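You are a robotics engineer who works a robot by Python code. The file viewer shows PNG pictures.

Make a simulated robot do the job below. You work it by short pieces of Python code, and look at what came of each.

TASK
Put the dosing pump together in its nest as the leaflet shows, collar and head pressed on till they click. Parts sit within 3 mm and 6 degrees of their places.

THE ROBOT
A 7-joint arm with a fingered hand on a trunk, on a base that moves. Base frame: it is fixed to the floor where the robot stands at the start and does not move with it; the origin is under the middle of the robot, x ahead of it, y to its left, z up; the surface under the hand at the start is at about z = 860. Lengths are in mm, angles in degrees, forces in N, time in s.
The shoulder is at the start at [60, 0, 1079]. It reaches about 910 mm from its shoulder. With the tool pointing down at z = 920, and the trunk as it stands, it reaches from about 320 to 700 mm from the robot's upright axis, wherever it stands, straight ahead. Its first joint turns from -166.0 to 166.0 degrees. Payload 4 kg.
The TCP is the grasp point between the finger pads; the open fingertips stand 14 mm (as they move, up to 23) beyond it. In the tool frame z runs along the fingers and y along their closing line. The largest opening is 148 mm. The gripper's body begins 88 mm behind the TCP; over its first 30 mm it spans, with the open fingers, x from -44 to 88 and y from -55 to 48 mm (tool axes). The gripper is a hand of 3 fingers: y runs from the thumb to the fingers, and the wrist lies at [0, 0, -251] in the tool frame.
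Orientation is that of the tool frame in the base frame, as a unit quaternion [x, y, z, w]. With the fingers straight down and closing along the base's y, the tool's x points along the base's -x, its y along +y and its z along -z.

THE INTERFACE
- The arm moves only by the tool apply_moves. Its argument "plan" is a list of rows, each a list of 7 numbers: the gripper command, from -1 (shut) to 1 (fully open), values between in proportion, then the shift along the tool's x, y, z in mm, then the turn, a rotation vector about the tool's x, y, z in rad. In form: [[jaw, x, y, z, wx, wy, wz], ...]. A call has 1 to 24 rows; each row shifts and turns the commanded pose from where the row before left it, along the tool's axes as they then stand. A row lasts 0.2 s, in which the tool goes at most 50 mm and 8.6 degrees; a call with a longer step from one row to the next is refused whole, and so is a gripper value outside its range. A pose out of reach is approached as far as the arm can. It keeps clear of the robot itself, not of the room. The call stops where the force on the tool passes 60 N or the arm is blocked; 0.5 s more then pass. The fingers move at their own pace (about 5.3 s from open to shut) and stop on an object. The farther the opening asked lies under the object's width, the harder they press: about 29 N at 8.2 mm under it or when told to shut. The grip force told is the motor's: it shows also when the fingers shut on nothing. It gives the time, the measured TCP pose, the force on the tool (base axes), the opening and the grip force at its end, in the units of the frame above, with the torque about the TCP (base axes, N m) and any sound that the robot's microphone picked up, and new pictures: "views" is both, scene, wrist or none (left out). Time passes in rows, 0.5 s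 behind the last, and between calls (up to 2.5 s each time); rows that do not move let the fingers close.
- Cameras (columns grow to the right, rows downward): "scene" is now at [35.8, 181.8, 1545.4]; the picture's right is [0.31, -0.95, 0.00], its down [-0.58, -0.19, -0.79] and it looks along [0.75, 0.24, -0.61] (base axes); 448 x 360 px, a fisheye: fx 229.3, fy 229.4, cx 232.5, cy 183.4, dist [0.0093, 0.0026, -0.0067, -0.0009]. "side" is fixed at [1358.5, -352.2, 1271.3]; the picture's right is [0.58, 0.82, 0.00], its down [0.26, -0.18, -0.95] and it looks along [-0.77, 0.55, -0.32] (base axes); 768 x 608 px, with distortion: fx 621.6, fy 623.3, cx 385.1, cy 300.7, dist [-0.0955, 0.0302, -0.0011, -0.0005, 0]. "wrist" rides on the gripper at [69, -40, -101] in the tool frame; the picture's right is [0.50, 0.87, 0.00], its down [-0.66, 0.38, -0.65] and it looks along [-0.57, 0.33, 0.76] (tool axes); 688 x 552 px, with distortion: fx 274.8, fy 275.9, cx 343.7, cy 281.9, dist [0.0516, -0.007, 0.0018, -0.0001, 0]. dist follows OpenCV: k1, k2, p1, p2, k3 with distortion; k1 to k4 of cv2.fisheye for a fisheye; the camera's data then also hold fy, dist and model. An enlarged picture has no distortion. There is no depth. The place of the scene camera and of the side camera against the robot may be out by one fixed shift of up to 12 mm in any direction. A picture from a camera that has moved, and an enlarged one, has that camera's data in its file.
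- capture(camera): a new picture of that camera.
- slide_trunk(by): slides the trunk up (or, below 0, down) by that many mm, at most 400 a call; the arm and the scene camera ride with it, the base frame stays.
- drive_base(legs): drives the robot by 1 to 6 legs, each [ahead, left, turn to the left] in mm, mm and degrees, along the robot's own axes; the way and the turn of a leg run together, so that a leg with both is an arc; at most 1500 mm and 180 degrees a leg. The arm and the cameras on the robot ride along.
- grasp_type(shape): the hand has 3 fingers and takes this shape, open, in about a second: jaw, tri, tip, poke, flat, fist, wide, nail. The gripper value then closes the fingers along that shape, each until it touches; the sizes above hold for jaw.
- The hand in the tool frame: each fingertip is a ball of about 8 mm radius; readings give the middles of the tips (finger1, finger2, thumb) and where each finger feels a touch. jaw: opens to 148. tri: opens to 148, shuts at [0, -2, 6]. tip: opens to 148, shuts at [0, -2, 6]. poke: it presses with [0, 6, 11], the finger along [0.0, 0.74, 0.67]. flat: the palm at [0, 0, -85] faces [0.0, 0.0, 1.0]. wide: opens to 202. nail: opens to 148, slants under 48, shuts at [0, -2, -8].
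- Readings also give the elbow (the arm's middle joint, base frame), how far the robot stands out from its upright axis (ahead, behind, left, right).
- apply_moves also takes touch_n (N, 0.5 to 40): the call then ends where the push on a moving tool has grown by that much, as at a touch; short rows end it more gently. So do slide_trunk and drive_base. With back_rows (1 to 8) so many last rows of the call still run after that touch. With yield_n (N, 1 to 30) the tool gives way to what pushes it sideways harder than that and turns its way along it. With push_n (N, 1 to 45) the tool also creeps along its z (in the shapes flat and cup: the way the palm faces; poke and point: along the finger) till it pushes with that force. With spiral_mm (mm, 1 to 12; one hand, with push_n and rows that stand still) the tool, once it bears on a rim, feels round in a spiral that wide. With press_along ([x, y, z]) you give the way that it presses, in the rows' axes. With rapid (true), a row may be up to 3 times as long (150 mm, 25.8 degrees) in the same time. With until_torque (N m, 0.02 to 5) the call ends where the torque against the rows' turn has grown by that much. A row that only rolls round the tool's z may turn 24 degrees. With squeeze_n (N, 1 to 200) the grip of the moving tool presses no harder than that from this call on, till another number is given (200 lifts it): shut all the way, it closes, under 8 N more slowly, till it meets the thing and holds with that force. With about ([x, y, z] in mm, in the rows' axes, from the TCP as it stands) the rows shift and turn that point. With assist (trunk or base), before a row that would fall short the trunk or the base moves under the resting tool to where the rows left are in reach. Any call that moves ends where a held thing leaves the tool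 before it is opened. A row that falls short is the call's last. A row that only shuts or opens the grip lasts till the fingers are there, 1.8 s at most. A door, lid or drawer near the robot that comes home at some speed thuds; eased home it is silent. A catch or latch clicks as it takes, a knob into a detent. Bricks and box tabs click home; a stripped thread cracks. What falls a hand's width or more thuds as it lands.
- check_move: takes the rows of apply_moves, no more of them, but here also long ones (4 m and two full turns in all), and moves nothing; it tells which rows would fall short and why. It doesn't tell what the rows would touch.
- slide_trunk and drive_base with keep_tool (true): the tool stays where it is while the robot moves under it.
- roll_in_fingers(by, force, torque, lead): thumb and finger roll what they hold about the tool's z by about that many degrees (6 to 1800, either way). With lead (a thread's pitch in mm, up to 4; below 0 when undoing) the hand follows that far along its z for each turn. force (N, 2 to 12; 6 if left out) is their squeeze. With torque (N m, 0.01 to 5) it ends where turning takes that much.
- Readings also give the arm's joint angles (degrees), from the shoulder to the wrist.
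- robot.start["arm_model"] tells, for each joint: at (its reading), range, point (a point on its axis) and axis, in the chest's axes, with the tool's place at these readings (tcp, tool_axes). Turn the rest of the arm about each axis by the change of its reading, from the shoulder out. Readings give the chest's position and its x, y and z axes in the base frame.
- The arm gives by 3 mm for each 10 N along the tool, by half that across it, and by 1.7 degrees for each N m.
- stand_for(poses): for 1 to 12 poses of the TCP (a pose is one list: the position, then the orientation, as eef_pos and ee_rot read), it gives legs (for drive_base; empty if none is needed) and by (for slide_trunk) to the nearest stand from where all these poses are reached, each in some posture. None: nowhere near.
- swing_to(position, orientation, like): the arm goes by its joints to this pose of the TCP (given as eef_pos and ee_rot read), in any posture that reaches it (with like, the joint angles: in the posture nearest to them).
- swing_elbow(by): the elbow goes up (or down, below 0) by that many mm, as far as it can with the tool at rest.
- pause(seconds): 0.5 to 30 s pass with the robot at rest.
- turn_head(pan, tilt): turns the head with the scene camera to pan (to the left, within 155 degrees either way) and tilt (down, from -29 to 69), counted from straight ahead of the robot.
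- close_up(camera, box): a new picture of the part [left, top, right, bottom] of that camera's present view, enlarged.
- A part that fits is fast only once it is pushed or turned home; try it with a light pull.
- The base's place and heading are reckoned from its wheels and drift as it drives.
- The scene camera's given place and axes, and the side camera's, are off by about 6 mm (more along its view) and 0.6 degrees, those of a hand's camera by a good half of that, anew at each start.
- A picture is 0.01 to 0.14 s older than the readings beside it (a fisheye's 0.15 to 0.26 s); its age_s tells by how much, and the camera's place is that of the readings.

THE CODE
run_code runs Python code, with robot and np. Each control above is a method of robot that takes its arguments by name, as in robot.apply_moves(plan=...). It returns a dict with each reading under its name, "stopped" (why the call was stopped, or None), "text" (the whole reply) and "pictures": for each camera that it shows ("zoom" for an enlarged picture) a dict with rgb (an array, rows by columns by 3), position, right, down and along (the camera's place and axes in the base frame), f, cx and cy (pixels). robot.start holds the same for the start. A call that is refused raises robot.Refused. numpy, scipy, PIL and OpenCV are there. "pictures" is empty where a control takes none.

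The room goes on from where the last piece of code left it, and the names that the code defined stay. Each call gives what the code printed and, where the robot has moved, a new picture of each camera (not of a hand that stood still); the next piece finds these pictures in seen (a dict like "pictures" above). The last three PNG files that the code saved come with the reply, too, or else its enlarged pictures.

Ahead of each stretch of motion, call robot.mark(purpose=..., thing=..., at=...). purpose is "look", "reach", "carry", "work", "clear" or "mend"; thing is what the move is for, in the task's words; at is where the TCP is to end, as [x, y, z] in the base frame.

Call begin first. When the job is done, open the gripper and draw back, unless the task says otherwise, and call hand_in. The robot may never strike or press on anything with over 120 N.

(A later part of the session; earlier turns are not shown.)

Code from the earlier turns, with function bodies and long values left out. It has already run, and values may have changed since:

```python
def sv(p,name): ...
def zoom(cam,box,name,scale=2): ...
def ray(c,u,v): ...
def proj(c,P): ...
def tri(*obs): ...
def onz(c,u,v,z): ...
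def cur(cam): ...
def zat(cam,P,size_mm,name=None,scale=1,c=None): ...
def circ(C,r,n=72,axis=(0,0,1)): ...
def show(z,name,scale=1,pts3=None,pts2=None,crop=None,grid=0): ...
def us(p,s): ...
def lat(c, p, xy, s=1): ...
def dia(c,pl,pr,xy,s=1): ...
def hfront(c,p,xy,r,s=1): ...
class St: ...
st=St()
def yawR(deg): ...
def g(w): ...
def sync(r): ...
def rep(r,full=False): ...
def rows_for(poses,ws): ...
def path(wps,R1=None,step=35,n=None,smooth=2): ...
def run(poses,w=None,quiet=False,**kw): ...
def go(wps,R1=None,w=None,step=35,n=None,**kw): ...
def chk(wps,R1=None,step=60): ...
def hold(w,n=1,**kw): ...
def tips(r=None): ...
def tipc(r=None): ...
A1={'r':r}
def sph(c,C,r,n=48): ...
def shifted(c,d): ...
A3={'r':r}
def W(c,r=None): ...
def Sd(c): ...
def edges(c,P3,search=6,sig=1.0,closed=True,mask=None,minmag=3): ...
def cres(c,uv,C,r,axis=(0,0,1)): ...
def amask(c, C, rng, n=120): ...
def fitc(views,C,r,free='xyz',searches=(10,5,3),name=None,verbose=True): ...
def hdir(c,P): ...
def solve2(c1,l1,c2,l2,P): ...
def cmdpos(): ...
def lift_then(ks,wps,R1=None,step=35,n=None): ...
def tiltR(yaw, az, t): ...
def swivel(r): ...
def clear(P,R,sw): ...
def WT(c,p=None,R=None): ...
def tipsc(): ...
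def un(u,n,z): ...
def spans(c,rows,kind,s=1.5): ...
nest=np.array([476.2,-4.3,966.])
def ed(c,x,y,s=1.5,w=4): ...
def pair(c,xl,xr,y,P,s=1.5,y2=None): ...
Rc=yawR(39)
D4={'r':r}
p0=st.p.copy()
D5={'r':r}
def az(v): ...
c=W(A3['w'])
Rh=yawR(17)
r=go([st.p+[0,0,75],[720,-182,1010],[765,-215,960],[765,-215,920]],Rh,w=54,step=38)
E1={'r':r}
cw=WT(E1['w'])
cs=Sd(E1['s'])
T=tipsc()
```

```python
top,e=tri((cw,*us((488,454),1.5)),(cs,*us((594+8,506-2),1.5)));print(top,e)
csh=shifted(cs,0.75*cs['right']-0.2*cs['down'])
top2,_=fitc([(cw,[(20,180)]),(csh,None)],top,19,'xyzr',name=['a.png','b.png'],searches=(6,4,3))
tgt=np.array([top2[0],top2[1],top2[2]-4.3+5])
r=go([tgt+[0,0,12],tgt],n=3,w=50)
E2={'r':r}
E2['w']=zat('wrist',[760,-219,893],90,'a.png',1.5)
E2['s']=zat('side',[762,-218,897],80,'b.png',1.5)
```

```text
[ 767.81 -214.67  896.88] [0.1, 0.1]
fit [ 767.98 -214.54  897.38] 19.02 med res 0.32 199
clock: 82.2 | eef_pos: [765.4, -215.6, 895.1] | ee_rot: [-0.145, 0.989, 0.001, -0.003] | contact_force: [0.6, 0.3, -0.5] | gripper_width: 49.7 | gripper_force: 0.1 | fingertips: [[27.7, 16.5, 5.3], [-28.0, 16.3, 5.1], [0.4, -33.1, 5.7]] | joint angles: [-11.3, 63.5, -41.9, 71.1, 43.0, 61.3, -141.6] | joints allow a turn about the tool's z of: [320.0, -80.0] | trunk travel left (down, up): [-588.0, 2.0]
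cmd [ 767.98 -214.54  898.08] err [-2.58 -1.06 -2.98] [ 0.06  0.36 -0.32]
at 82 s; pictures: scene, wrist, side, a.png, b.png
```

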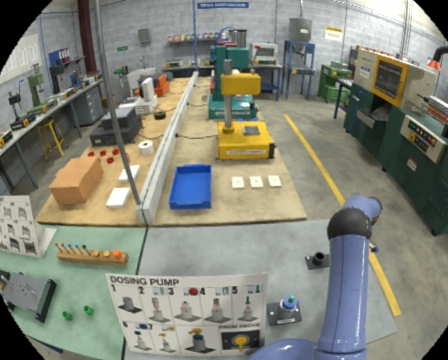

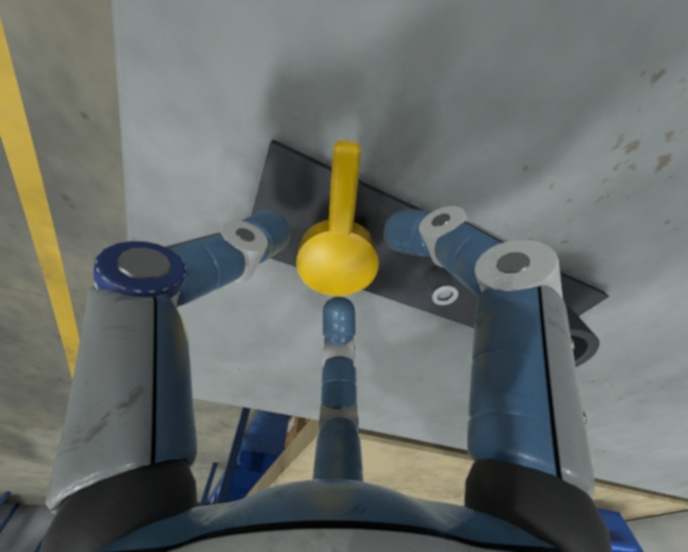

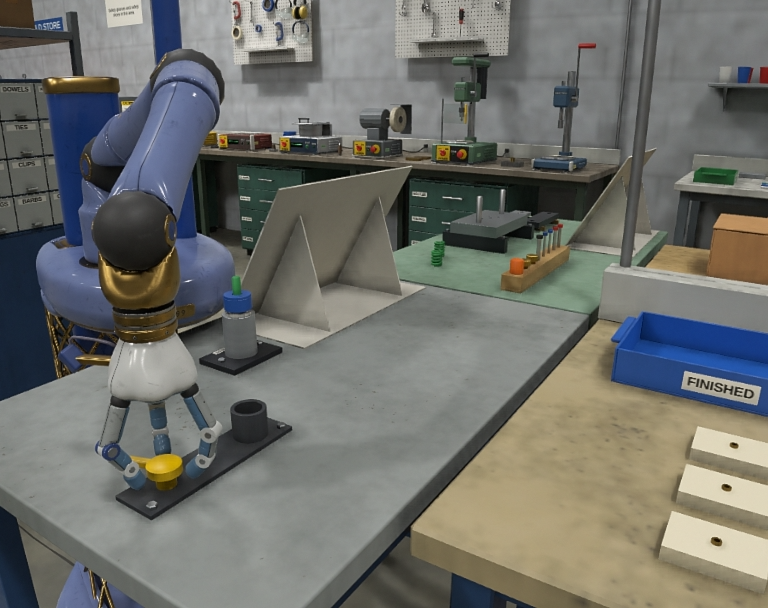

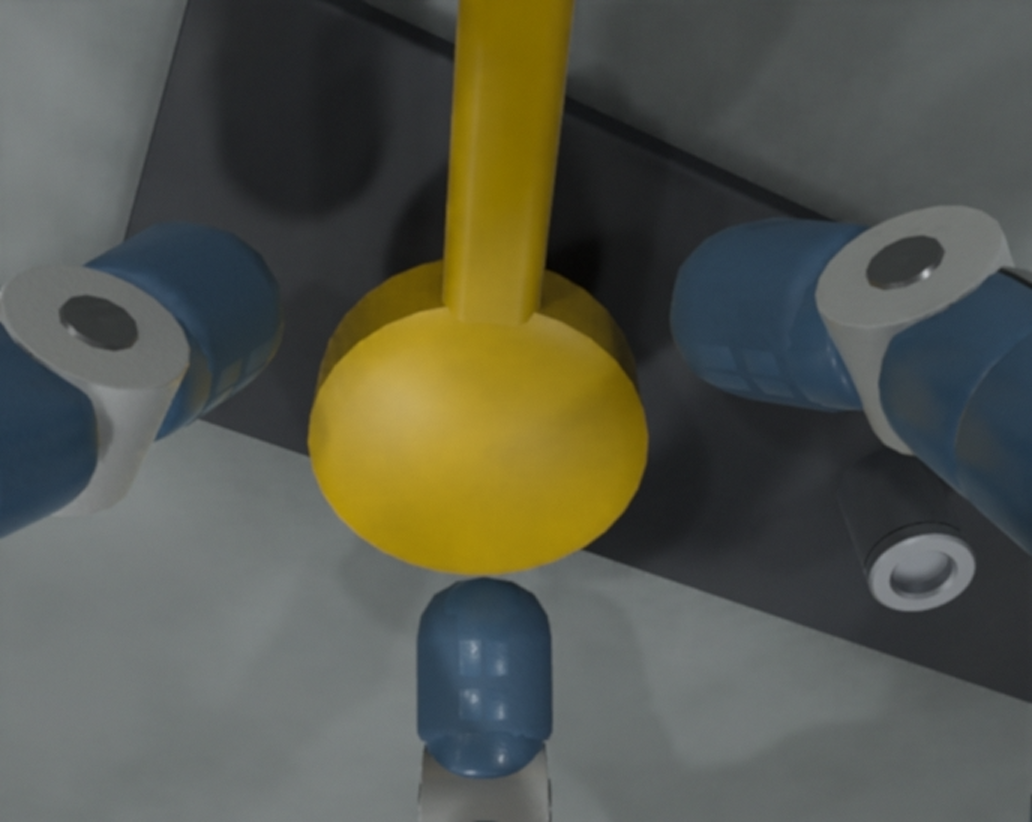

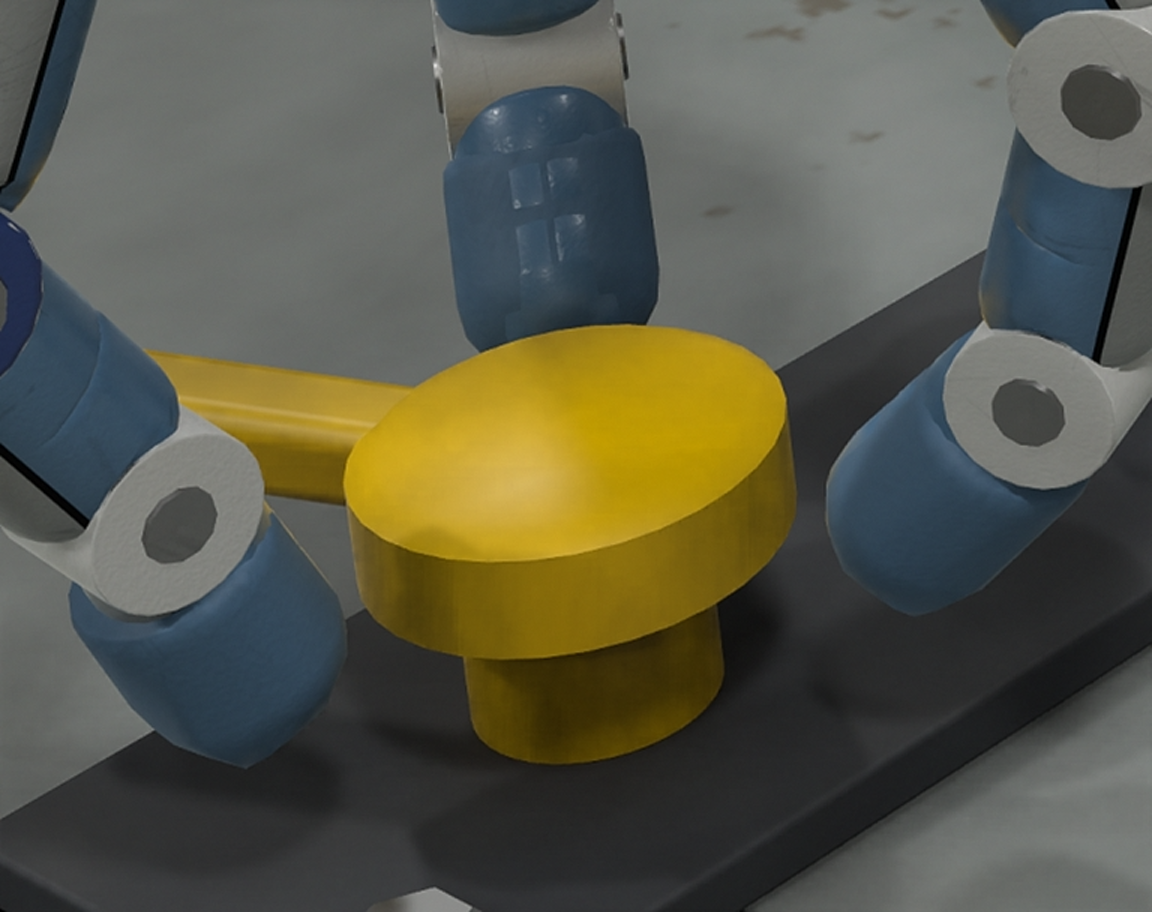

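```python
r=hold(0,2,squeeze_n=20)
print(tipc())
E3={'r':r}
E3['w']=zat('wrist',[755,-224,893],105,'a.png',1.5)
E3['s']=zat('side',[762,-218,897],80,'b.png',1.5)
```

```text
clock: 83.7 | eef_pos: [765.6, -215.8, 894.6] | ee_rot: [-0.145, 0.989, 0.0, -0.002] | contact_force: [-0.6, -0.5, 0.2] | mean force: [-0.05, -0.37, 0.24] | gripper_width: 33.9 | gripper_force: 14.4 | fingertips: [[20.9, 13.9, 5.1], [-20.8, 11.5, 4.9], [-0.1, -23.2, 5.9]] | touch: [[17.1, 9.7, 5.3], [-16.3, 8.7, 4.7], [0.1, -19.0, 6.3]] | joint angles: [-11.3, 63.6, -41.9, 71.0, 43.0, 61.2, -141.5] | joints allow a turn about the tool's z of: [320.0, -80.0] | trunk travel left (down, up): [-588.0, 2.0]
cmd [ 767.98 -214.54  898.08] err [-2.38 -1.26 -3.48] [-0.03  0.23 -0.32]
(array([0.73, 0.82]), np.float64(24.035978164165684))
at 84 s; pictures: scene, wrist, side, a.png, b.png
```

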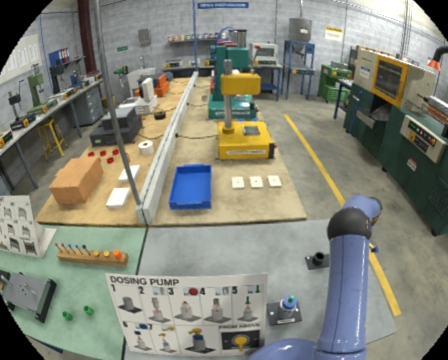

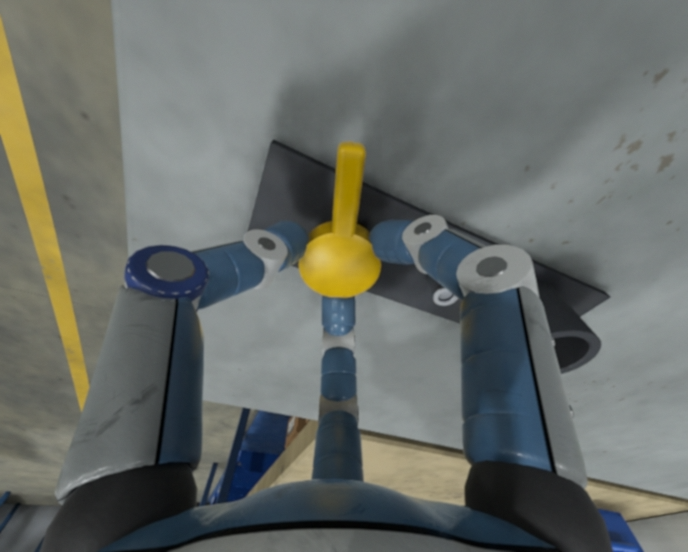

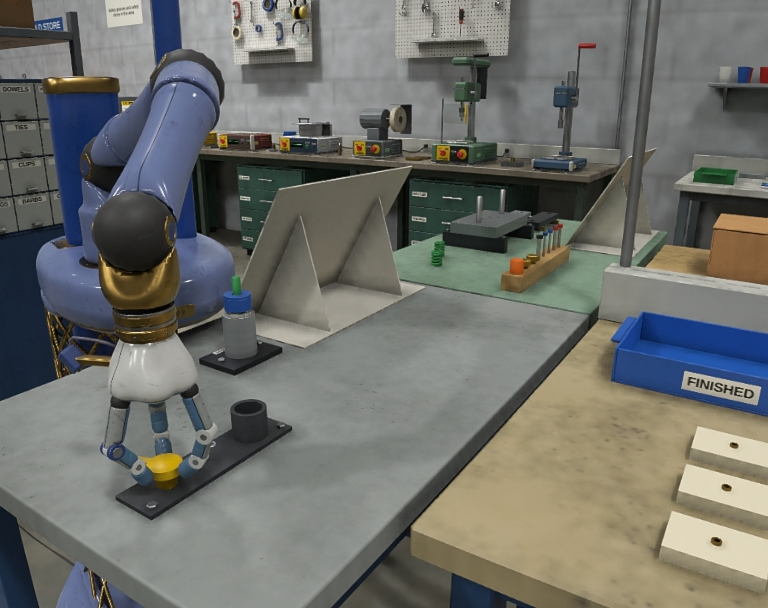

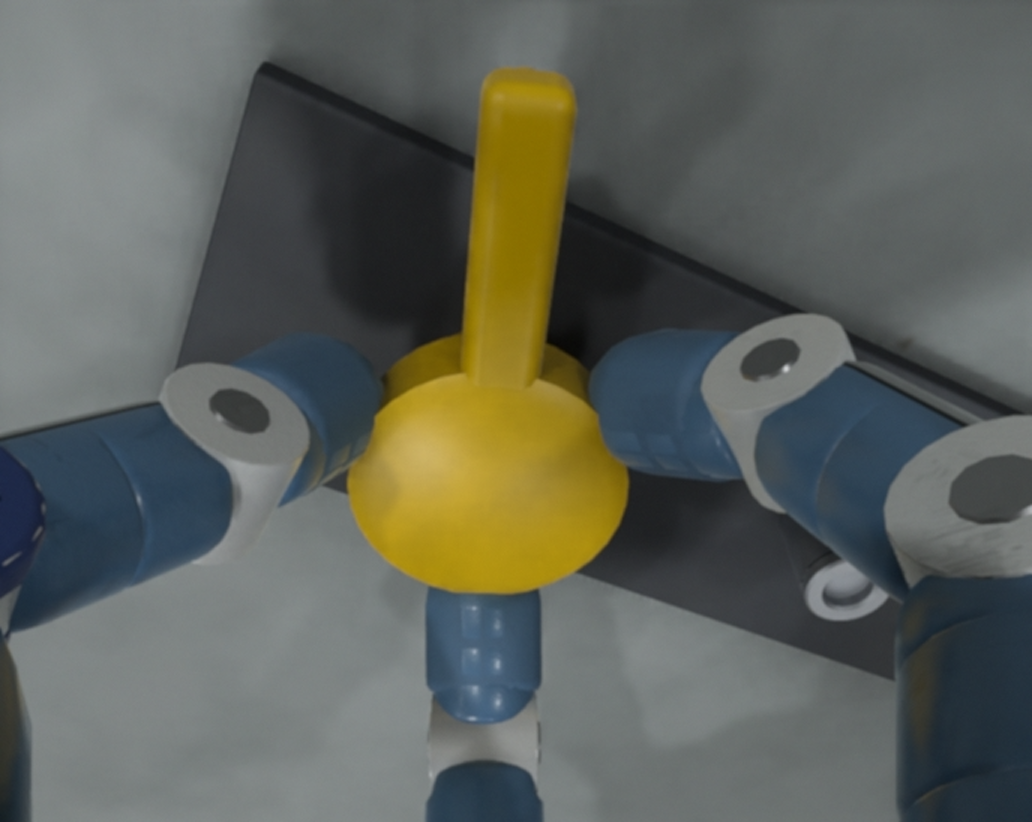

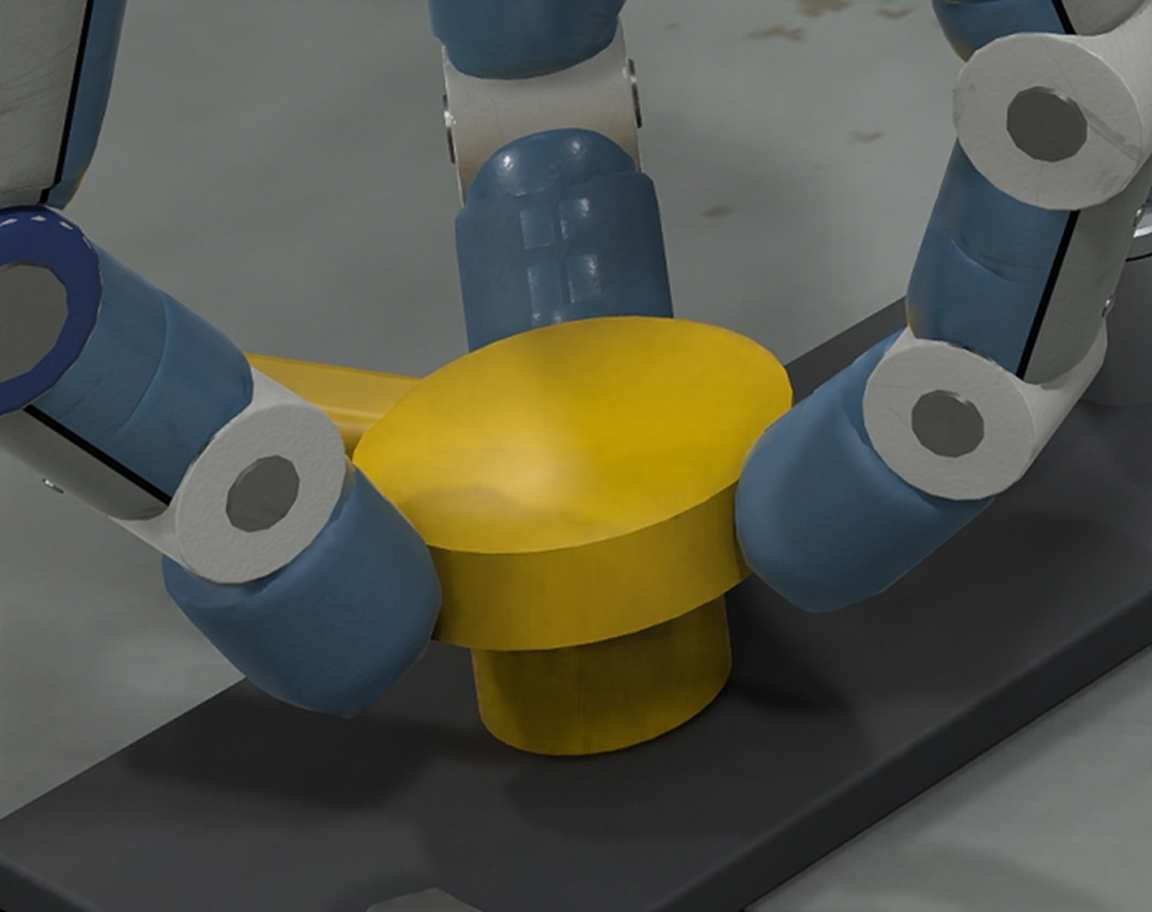

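```python
def spout_az(cw,rows,z):
    sp=spans(cw,rows,'y'); M=np.array([(onz(cw,*a,z)+onz(cw,*b,z))/2 for a,b in sp]); return az(M[0]-M[-1]),M
cw=WT(E3['w']); a0,M=spout_az(cw,[(130,525),(220,517),(320,507)],st.p[2]-2); print(a0)
yf=17+202.1-a0; Rf=yawR(yf); print(yf)
off=Rf.apply([0.5,0.8,0]); hov=np.array([477.0-off[0],-4.0-off[1],1031.5])
robot.mark(purpose='carry',thing='head',at=[float(hov[0]),float(hov[1]),1010])
ps=lift_then((4,11,22,38),[st.p+[0,0,120],[680,-150,1060],hov+[0,0,30],hov],Rf,step=36)
print(len(ps),robot.check_move(plan=rows_for(ps+[(hov-[0,0,40],Rf)],[0]*24))['text'])
r=run(ps)
E4={'r':r}
E4['w']=zat('wrist',[470,-6,1005],120,'a.png',1.5)
E4['s']=zat('side',[474,-8,1000],80,'b.png',1.5)
E4['c']=zat('scene',[476,-4,985],90,'c.png',2)
```

```text
221.27
-2.170000000000016
18 every row is in reach
fingertips at the last pose, as now bent (base frame): [[457.0, 8.0, 986.0], [497.0, 6.0, 986.0], [476.0, -30.0, 985.0]]
clock: 87.8 | eef_pos: [476.1, -5.6, 1029.9] | ee_rot: [0.02, 1.0, 0.0, 0.0] | contact_force: [-0.2, 0.6, -0.8] | gripper_width: 33.7 | gripper_force: 14.2 | fingertips: [[20.9, 13.9, 5.1], [-20.8, 11.5, 4.9], [-0.1, -22.5, 4.8]] | touch: [[17.0, 11.2, 5.0], [-16.4, 9.1, 5.1], [-0.5, -17.5, 5.5]] | joint angles: [-97.9, 8.4, -81.9, 134.7, 12.0, 44.9, -80.2] | joints allow a turn about the tool's z of: [310.0, -100.0] | trunk travel left (down, up): [-588.0, 2.0]
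cmd [ 477.47   -4.82 1031.5 ] err [-1.37 -0.78 -1.6 ] [ 0.    0.   -0.12]
at 88 s; pictures: scene, wrist, side, a.png, b.png, c.png
```

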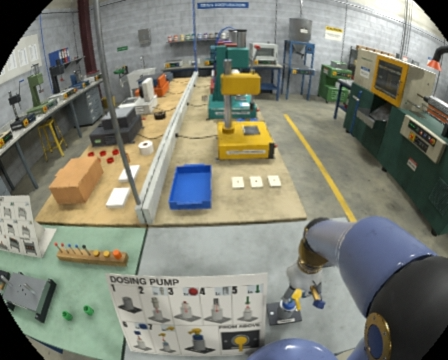

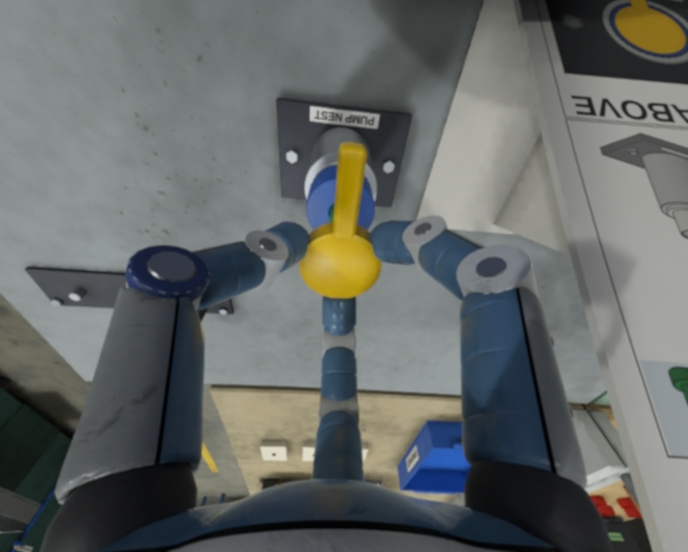

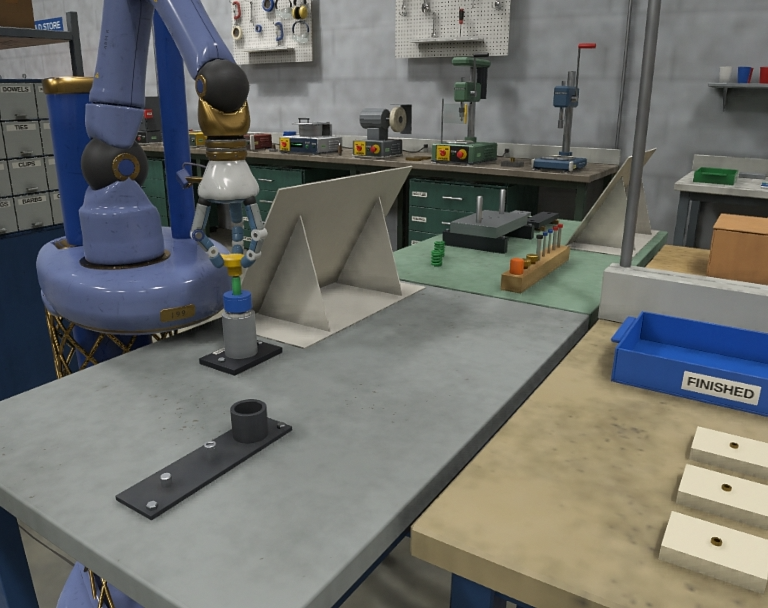

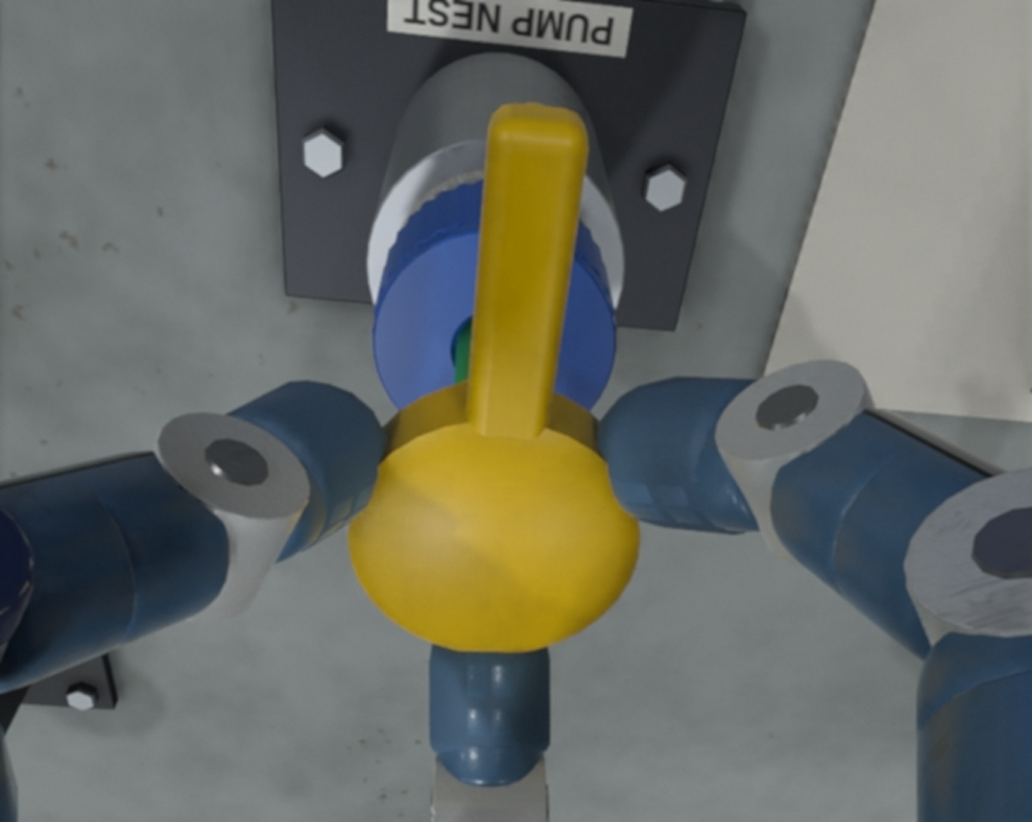

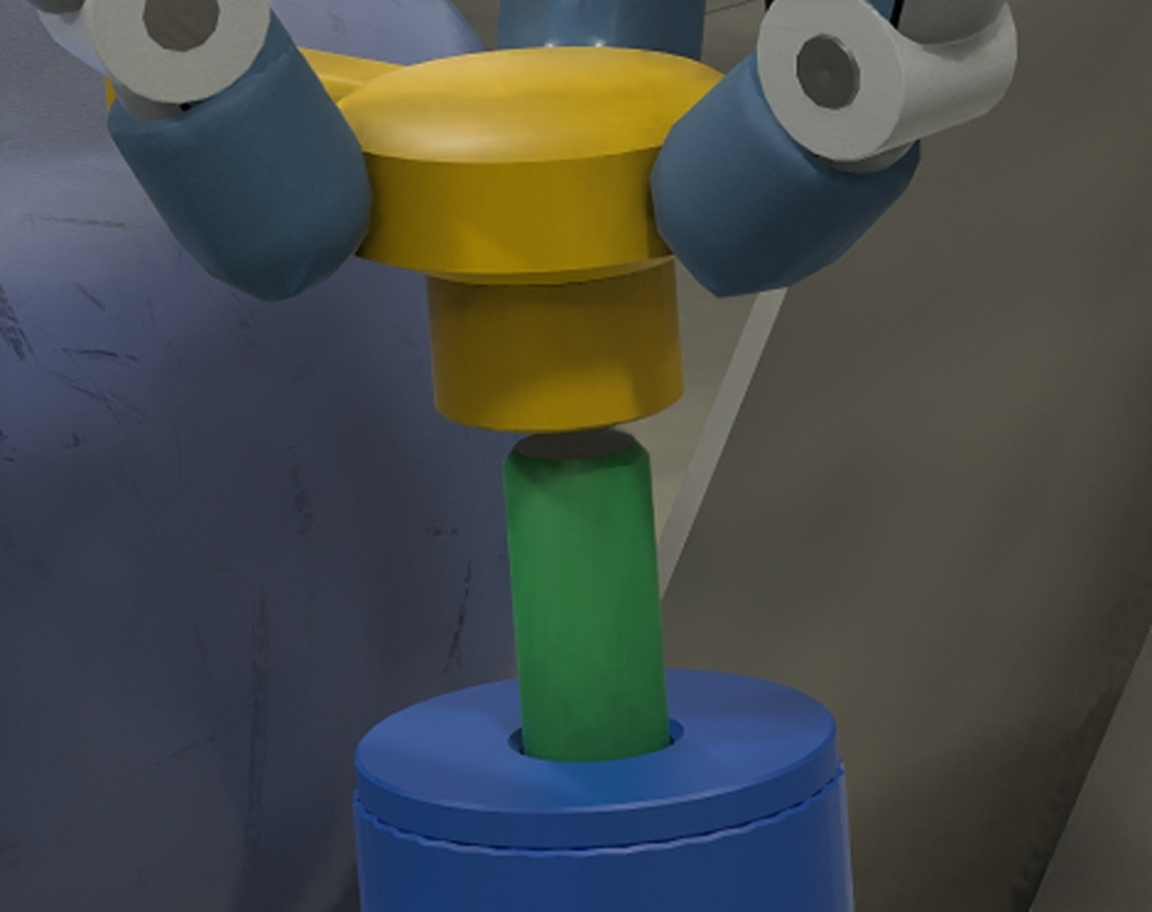

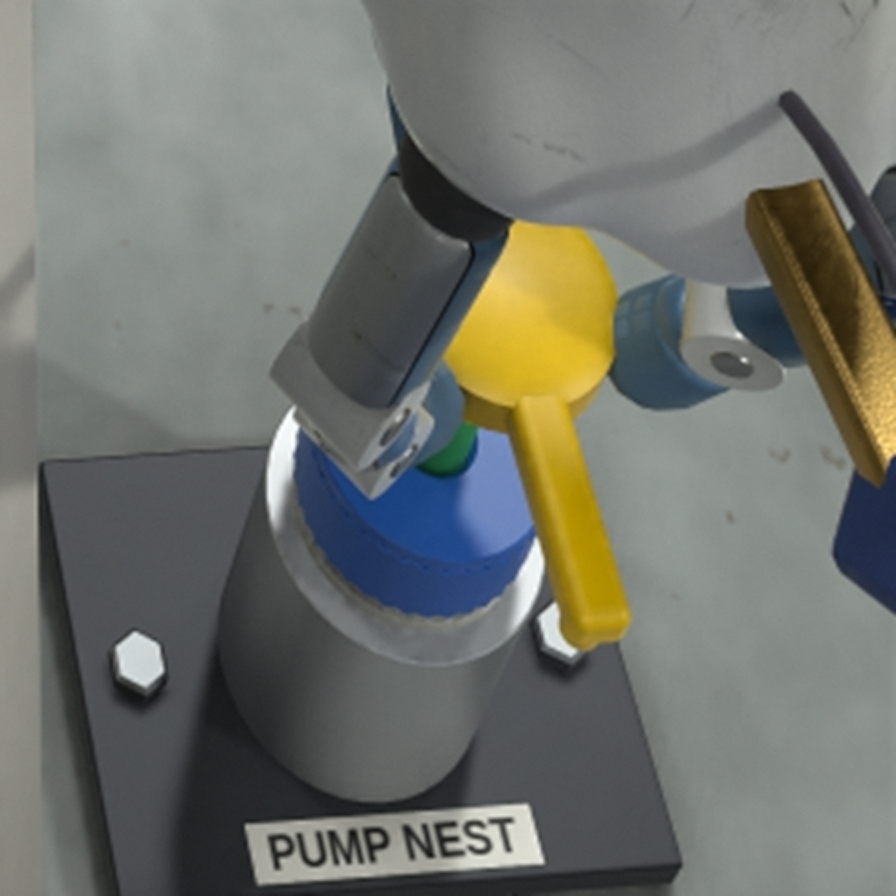

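```python
cw=WT(E4['w']);cs=Sd(E4['s'])
a=pair(cs,504,652,485,nest,y2=480); b=pair(cs,434,683,385,nest,y2=375)
c_=pair(cw,373,616,335,nest,y2=340); d_=pair(cw,349,640,535,nest,y2=538); e_=pair(cw,367,625,265,nest)
print('stem',a,'socket',b);print('collar',c_,'head',d_,'nest',e_,'stem left',lat(cw,ed(cw,455,370),nest))
o=solve2(cs,b[1]-a[1],cw,d_[1]-c_[1],nest);print(o)
print('spout',spout_az(cw,[(170,535),(260,525),(370,515)],st.p[2]-2)[0],'nest',az(onz(cw,*us((322,155),1.5),877)-onz(cw,*us((665,189),1.5),877))-90)
Ph,_=fitc([(cw,[(20,45),(90,150)]),(cs,[(0,50)])],tri((cw,*us((494,545),1.5)),(cs,*us((541,107),1.5)))[0],19,'xyz',searches=(5,3))
Pc,_=fitc([(cw,[(60,110)]),(cs,[(0,150)])],tri((cw,*us((494,345),1.5)),(cs,*us((596,737),1.5)))[0],21.2,'xyzr',searches=(5,3))
print(Ph-Pc)
```

```text
stem [ 12.92   0.81 994.37] socket [  21.86   -0.19 1004.09]
collar [ 41.35  -0.01 984.17] head [  37.12   -0.5  1036.11] nest [ 48.76  -0.12 959.76] stem left (np.float64(6.4093687978141745), np.float64(986.2452257131237))
[-1.84 -0.36]
spout 201.78 nest 202.25
fit [ 478.16   -3.32 1029.68] 19 med res 0.56 50
fit [477.26  -4.09 970.31] 21.37 med res 0.45 116
[ 0.91  0.77 59.37]
at 88 s; pictures: none, as the robot has not moved
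```

```python
def WT2(c):
    c=WT(c); return shifted(c,-2.8*c['along'])
w2=zat('wrist',[476,-4,1005],85); s2=zat('side',[474,-8,1012],60)
cw=WT2(w2);cs=Sd(s2)
Pc,rc=fitc([(cw,[(50,115)]),(Sd(E4['s']),[(0,150)])],[476.3,-4,970.2],21.2,'xyzr',searches=(7,4,3),name=['c.png','x.png'])
Ph,rh=fitc([(cw,[(22,45),(90,150)]),(cs,[(0,40)])],[475.5,-4.2,1030],19,'xyz',searches=(10,5,3),name=['a.png','b.png'])
print(Ph-Pc)
show(cw,'c.png',1.5,pts3=[circ(Pc,rc),circ(Ph,19),circ(Ph-[0,0,10],19)])
```

```text
fit [476.31  -3.73 970.  ] 21.37 med res 0.42 109
fit [ 477.15   -4.11 1029.48] 19 med res 0.53 41
[ 0.84 -0.38 59.48]
at 88 s; pictures: a.png, b.png, c.png
```

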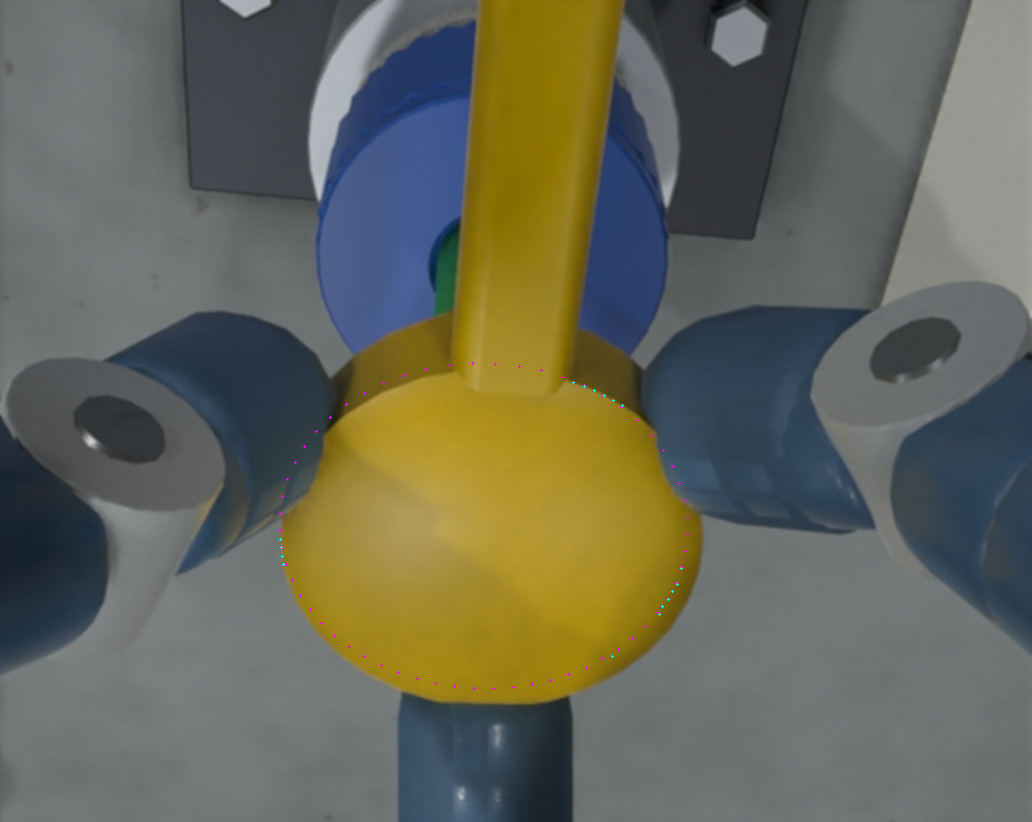

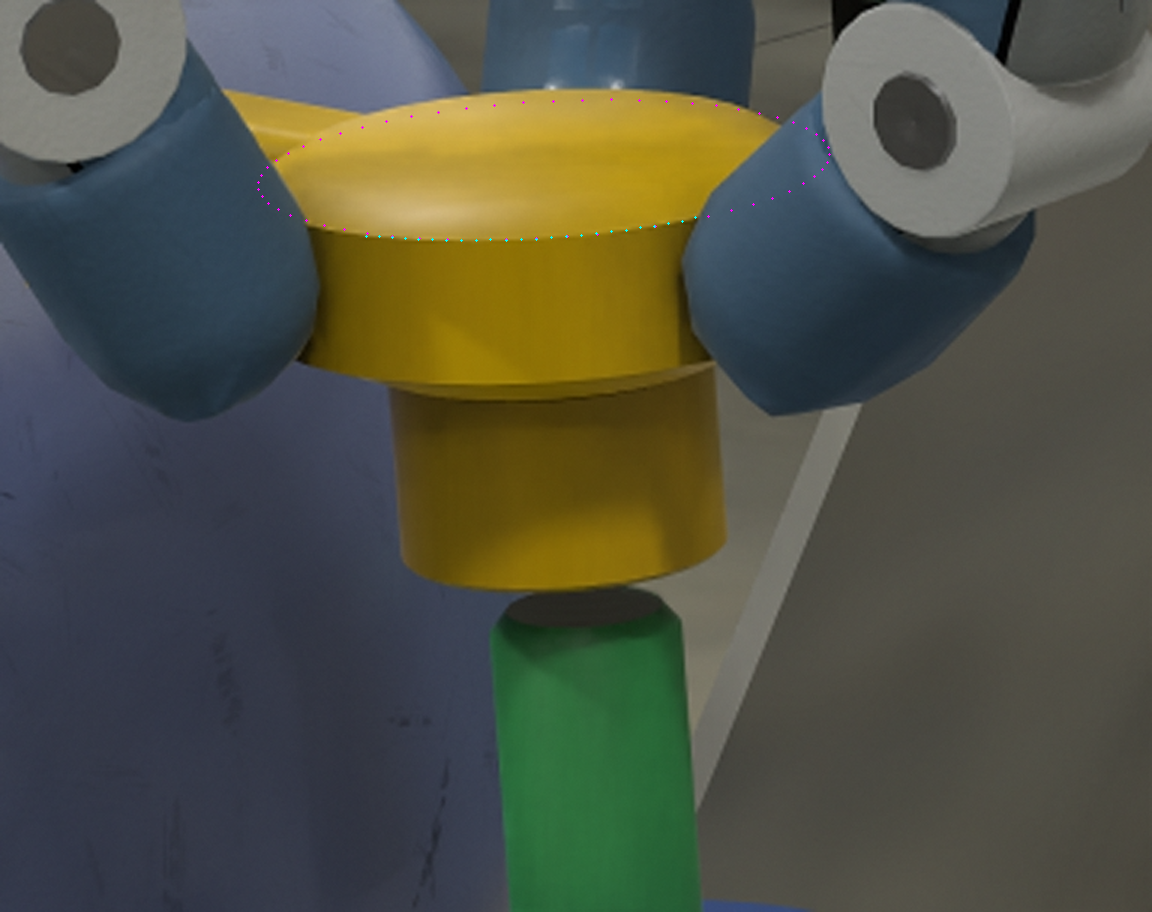

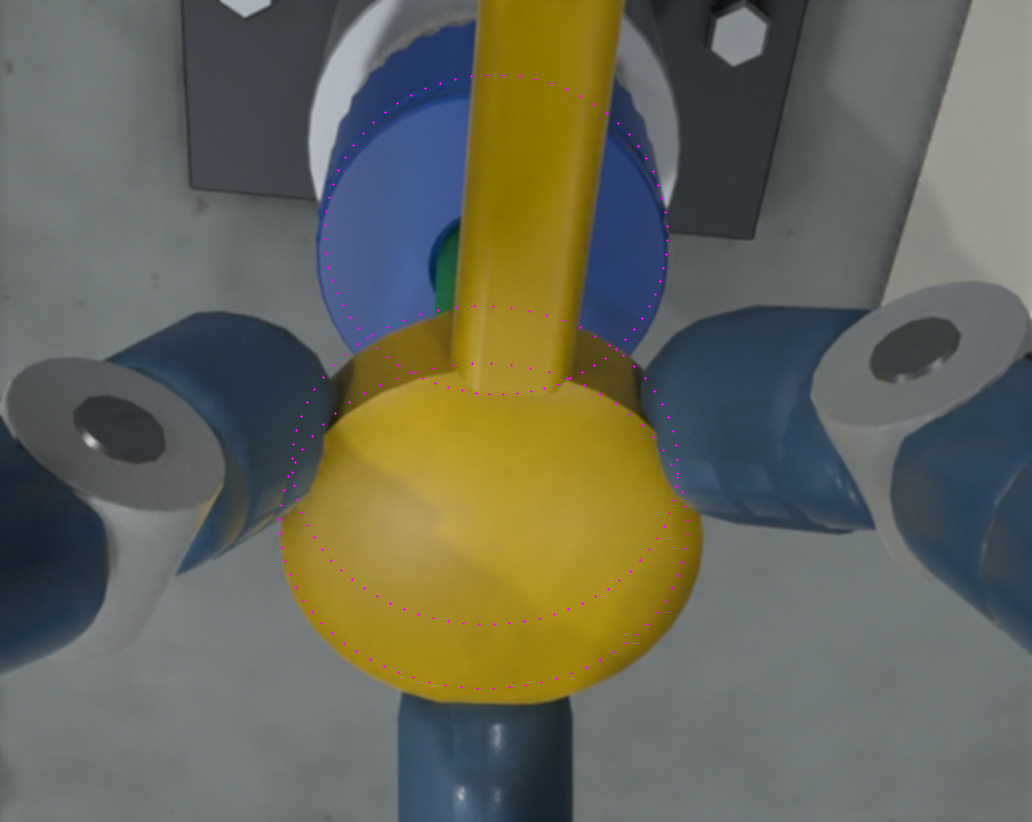

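```python
p=st.p+[1.45,0.5,0]; Rf=yawR(yf+0.3)
r=run([(np.array([p[0],p[1],z]),Rf) for z in (1030,1028,1026,1024,1021,1018,1015,1012.5,1010)],touch_n=6)
E5={'r':r}
E5['w']=zat('wrist',[470,-6,995],120,'a.png',1.5)
E5['s']=zat('side',[474,-8,992],80,'b.png',1.5)
```

```text
stopped: stopped in row 8: the force on the tool changed by as much as was asked; the commanded pose now lies on the row's line, as far along as the tool got
clock: 89.9 | eef_pos: [476.8, -4.2, 1017.1] | ee_rot: [0.015, 1.0, 0.001, -0.002] | contact_force: [-0.6, 0.1, -0.7] | gripper_width: 33.9 | gripper_force: 20.3 | fingertips: [[20.9, 13.9, 5.1], [-20.8, 11.5, 4.9], [-0.1, -22.5, 4.8]] | touch: [[17.1, 11.4, 4.8], [-16.6, 9.2, 5.1], [0.8, -18.2, 4.5]] | joint angles: [-89.8, 11.6, -75.0, 135.1, 16.8, 43.2, -85.5] | joints allow a turn about the tool's z of: [310.0, -100.0] | trunk travel left (down, up): [-588.0, 2.0] | stopped in row 8: the force on the tool changed by as much as was asked; the commanded pose now lies on the row's line, as far along as the tool got
cmd [ 476.8   -4.2 1017.1] err [0. 0. 0.] [0. 0. 0.]
at 90 s; pictures: scene, wrist, side, a.png, b.png
```

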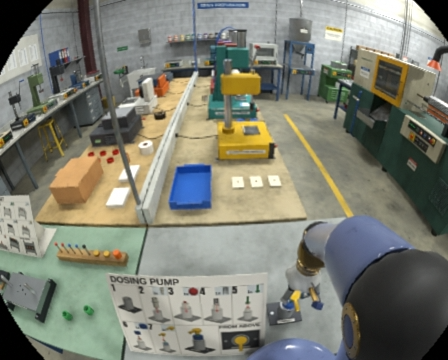

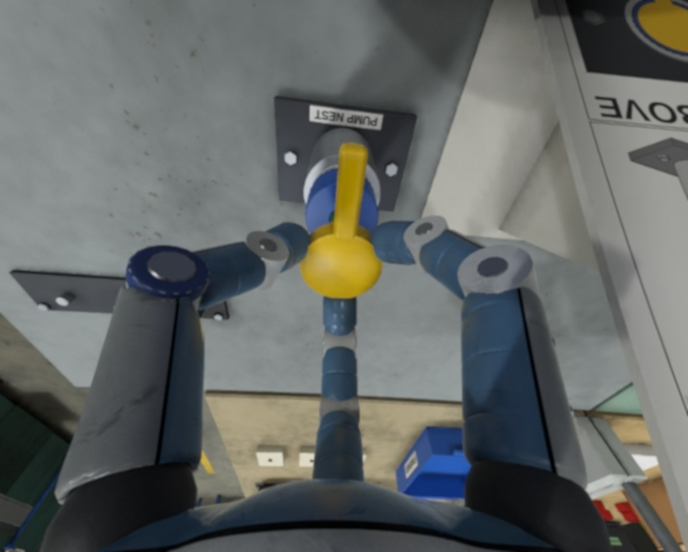

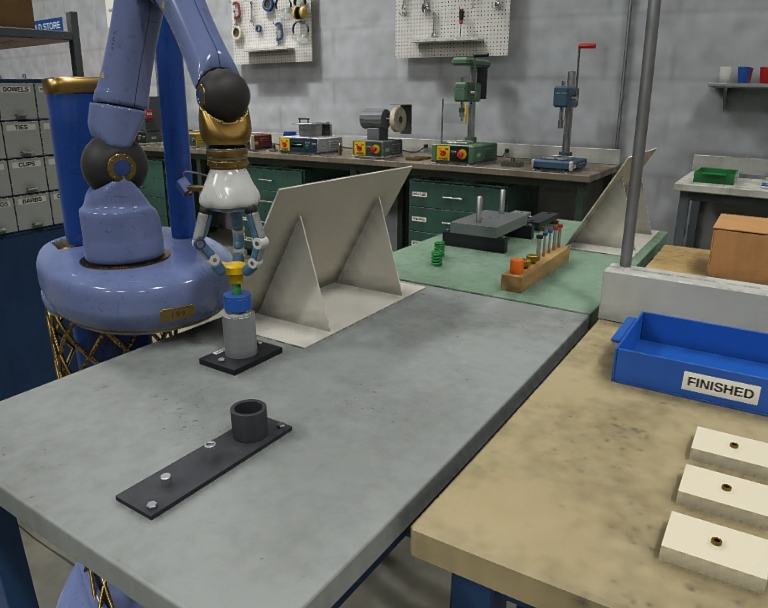

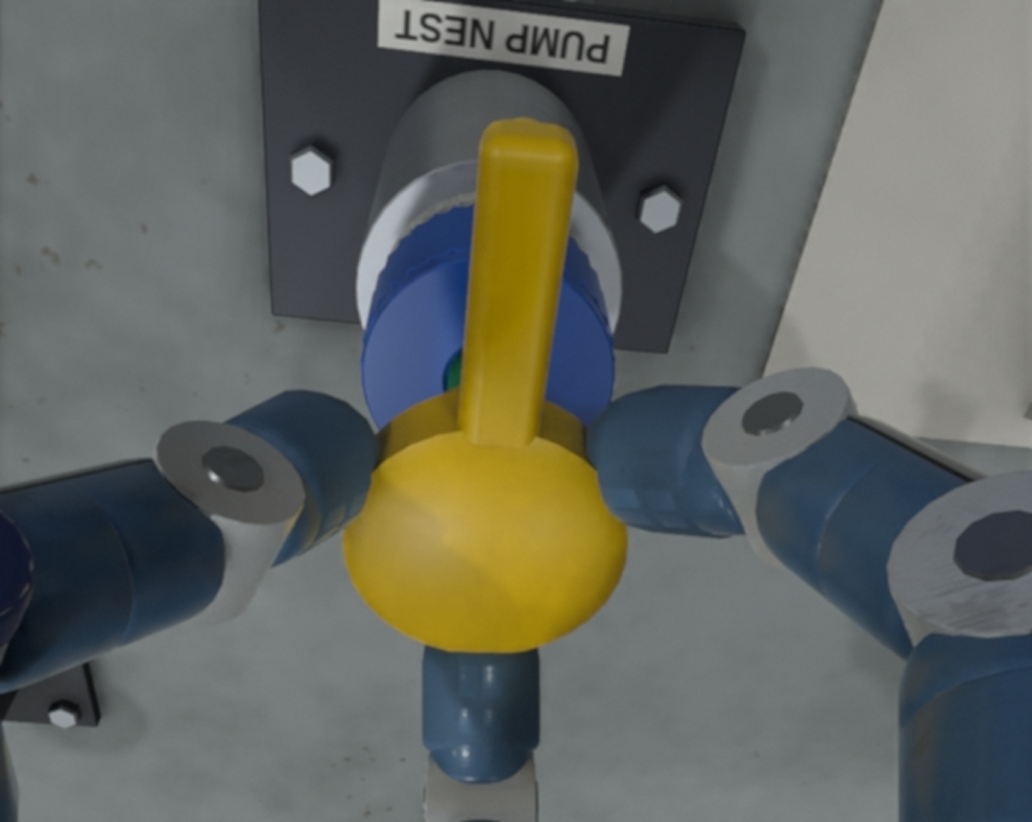

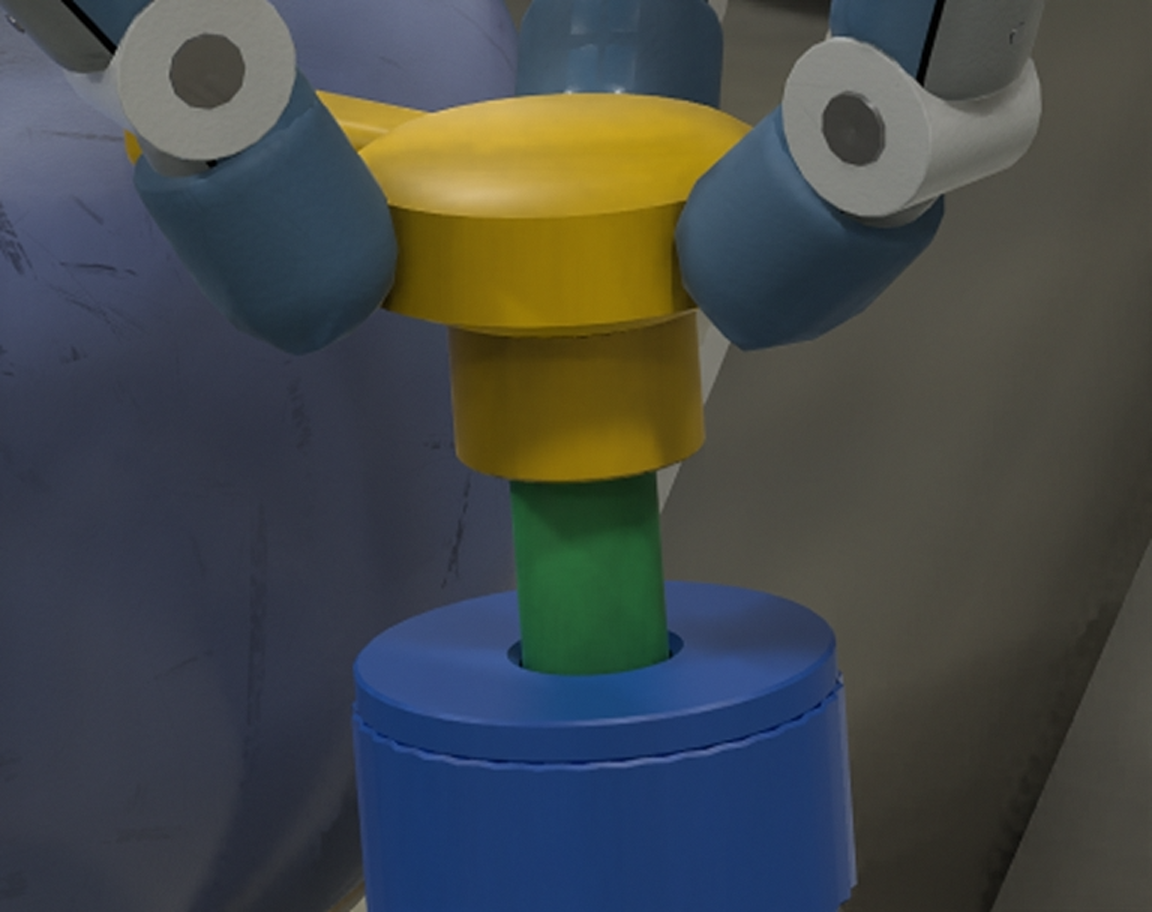

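```python
st.R=Rf; st.p=cmdpos(); p0=st.p.copy(); print(p0)
cs=Sd(E5['s']); print('gap',hfront(cs,(582,480),nest,11,1.5)-lat(cs,(595,650),nest,1.5)[1])
robot.mark(purpose='work',thing='head',at=[float(p0[0]),float(p0[1]),float(p0[2]-8)])
r=run([(p0+[0,0,-k],Rf) for k in (2,4,6,8,9.5,11,12.5,14)],touch_n=18,squeeze_n=26)
E6={'r':r}
E6['w']=zat('wrist',[470,-6,995],120,'a.png',1.5)
E6['s']=zat('side',[474,-8,992],80,'b.png',1.5)
```

```text
[ 478.25   -5.44 1017.81]
gap 19.461027365743803
stopped: stopped in row 8: the force on the tool changed by as much as was asked; the commanded pose now lies on the row's line, as far along as the tool got
clock: 92.1 | eef_pos: [477.5, -4.1, 1010.1] | ee_rot: [0.015, 1.0, 0.001, -0.003] | contact_force: [-0.6, 0.3, 3.8] | gripper_width: 34.9 | gripper_force: 25.5 | fingertips: [[21.1, 14.4, 5.2], [-20.8, 11.5, 4.9], [0.1, -22.4, 5.1]] | touch: [[16.9, 12.0, 4.6], [-15.6, 8.7, 5.2], [1.4, -18.3, 5.6]] | joint angles: [-86.8, 13.0, -72.3, 135.4, 18.8, 42.3, -87.5] | joints allow a turn about the tool's z of: [310.0, -90.0] | trunk travel left (down, up): [-589.0, 1.0] | heard: snap | stopped in row 8: the force on the tool changed by as much as was asked; the commanded pose now lies on the row's line, as far along as the tool got
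cmd [ 477.5   -4.1 1010.1] err [0. 0. 0.] [0. 0. 0.]
at 92 s; pictures: scene, wrist, side, a.png, b.png
```

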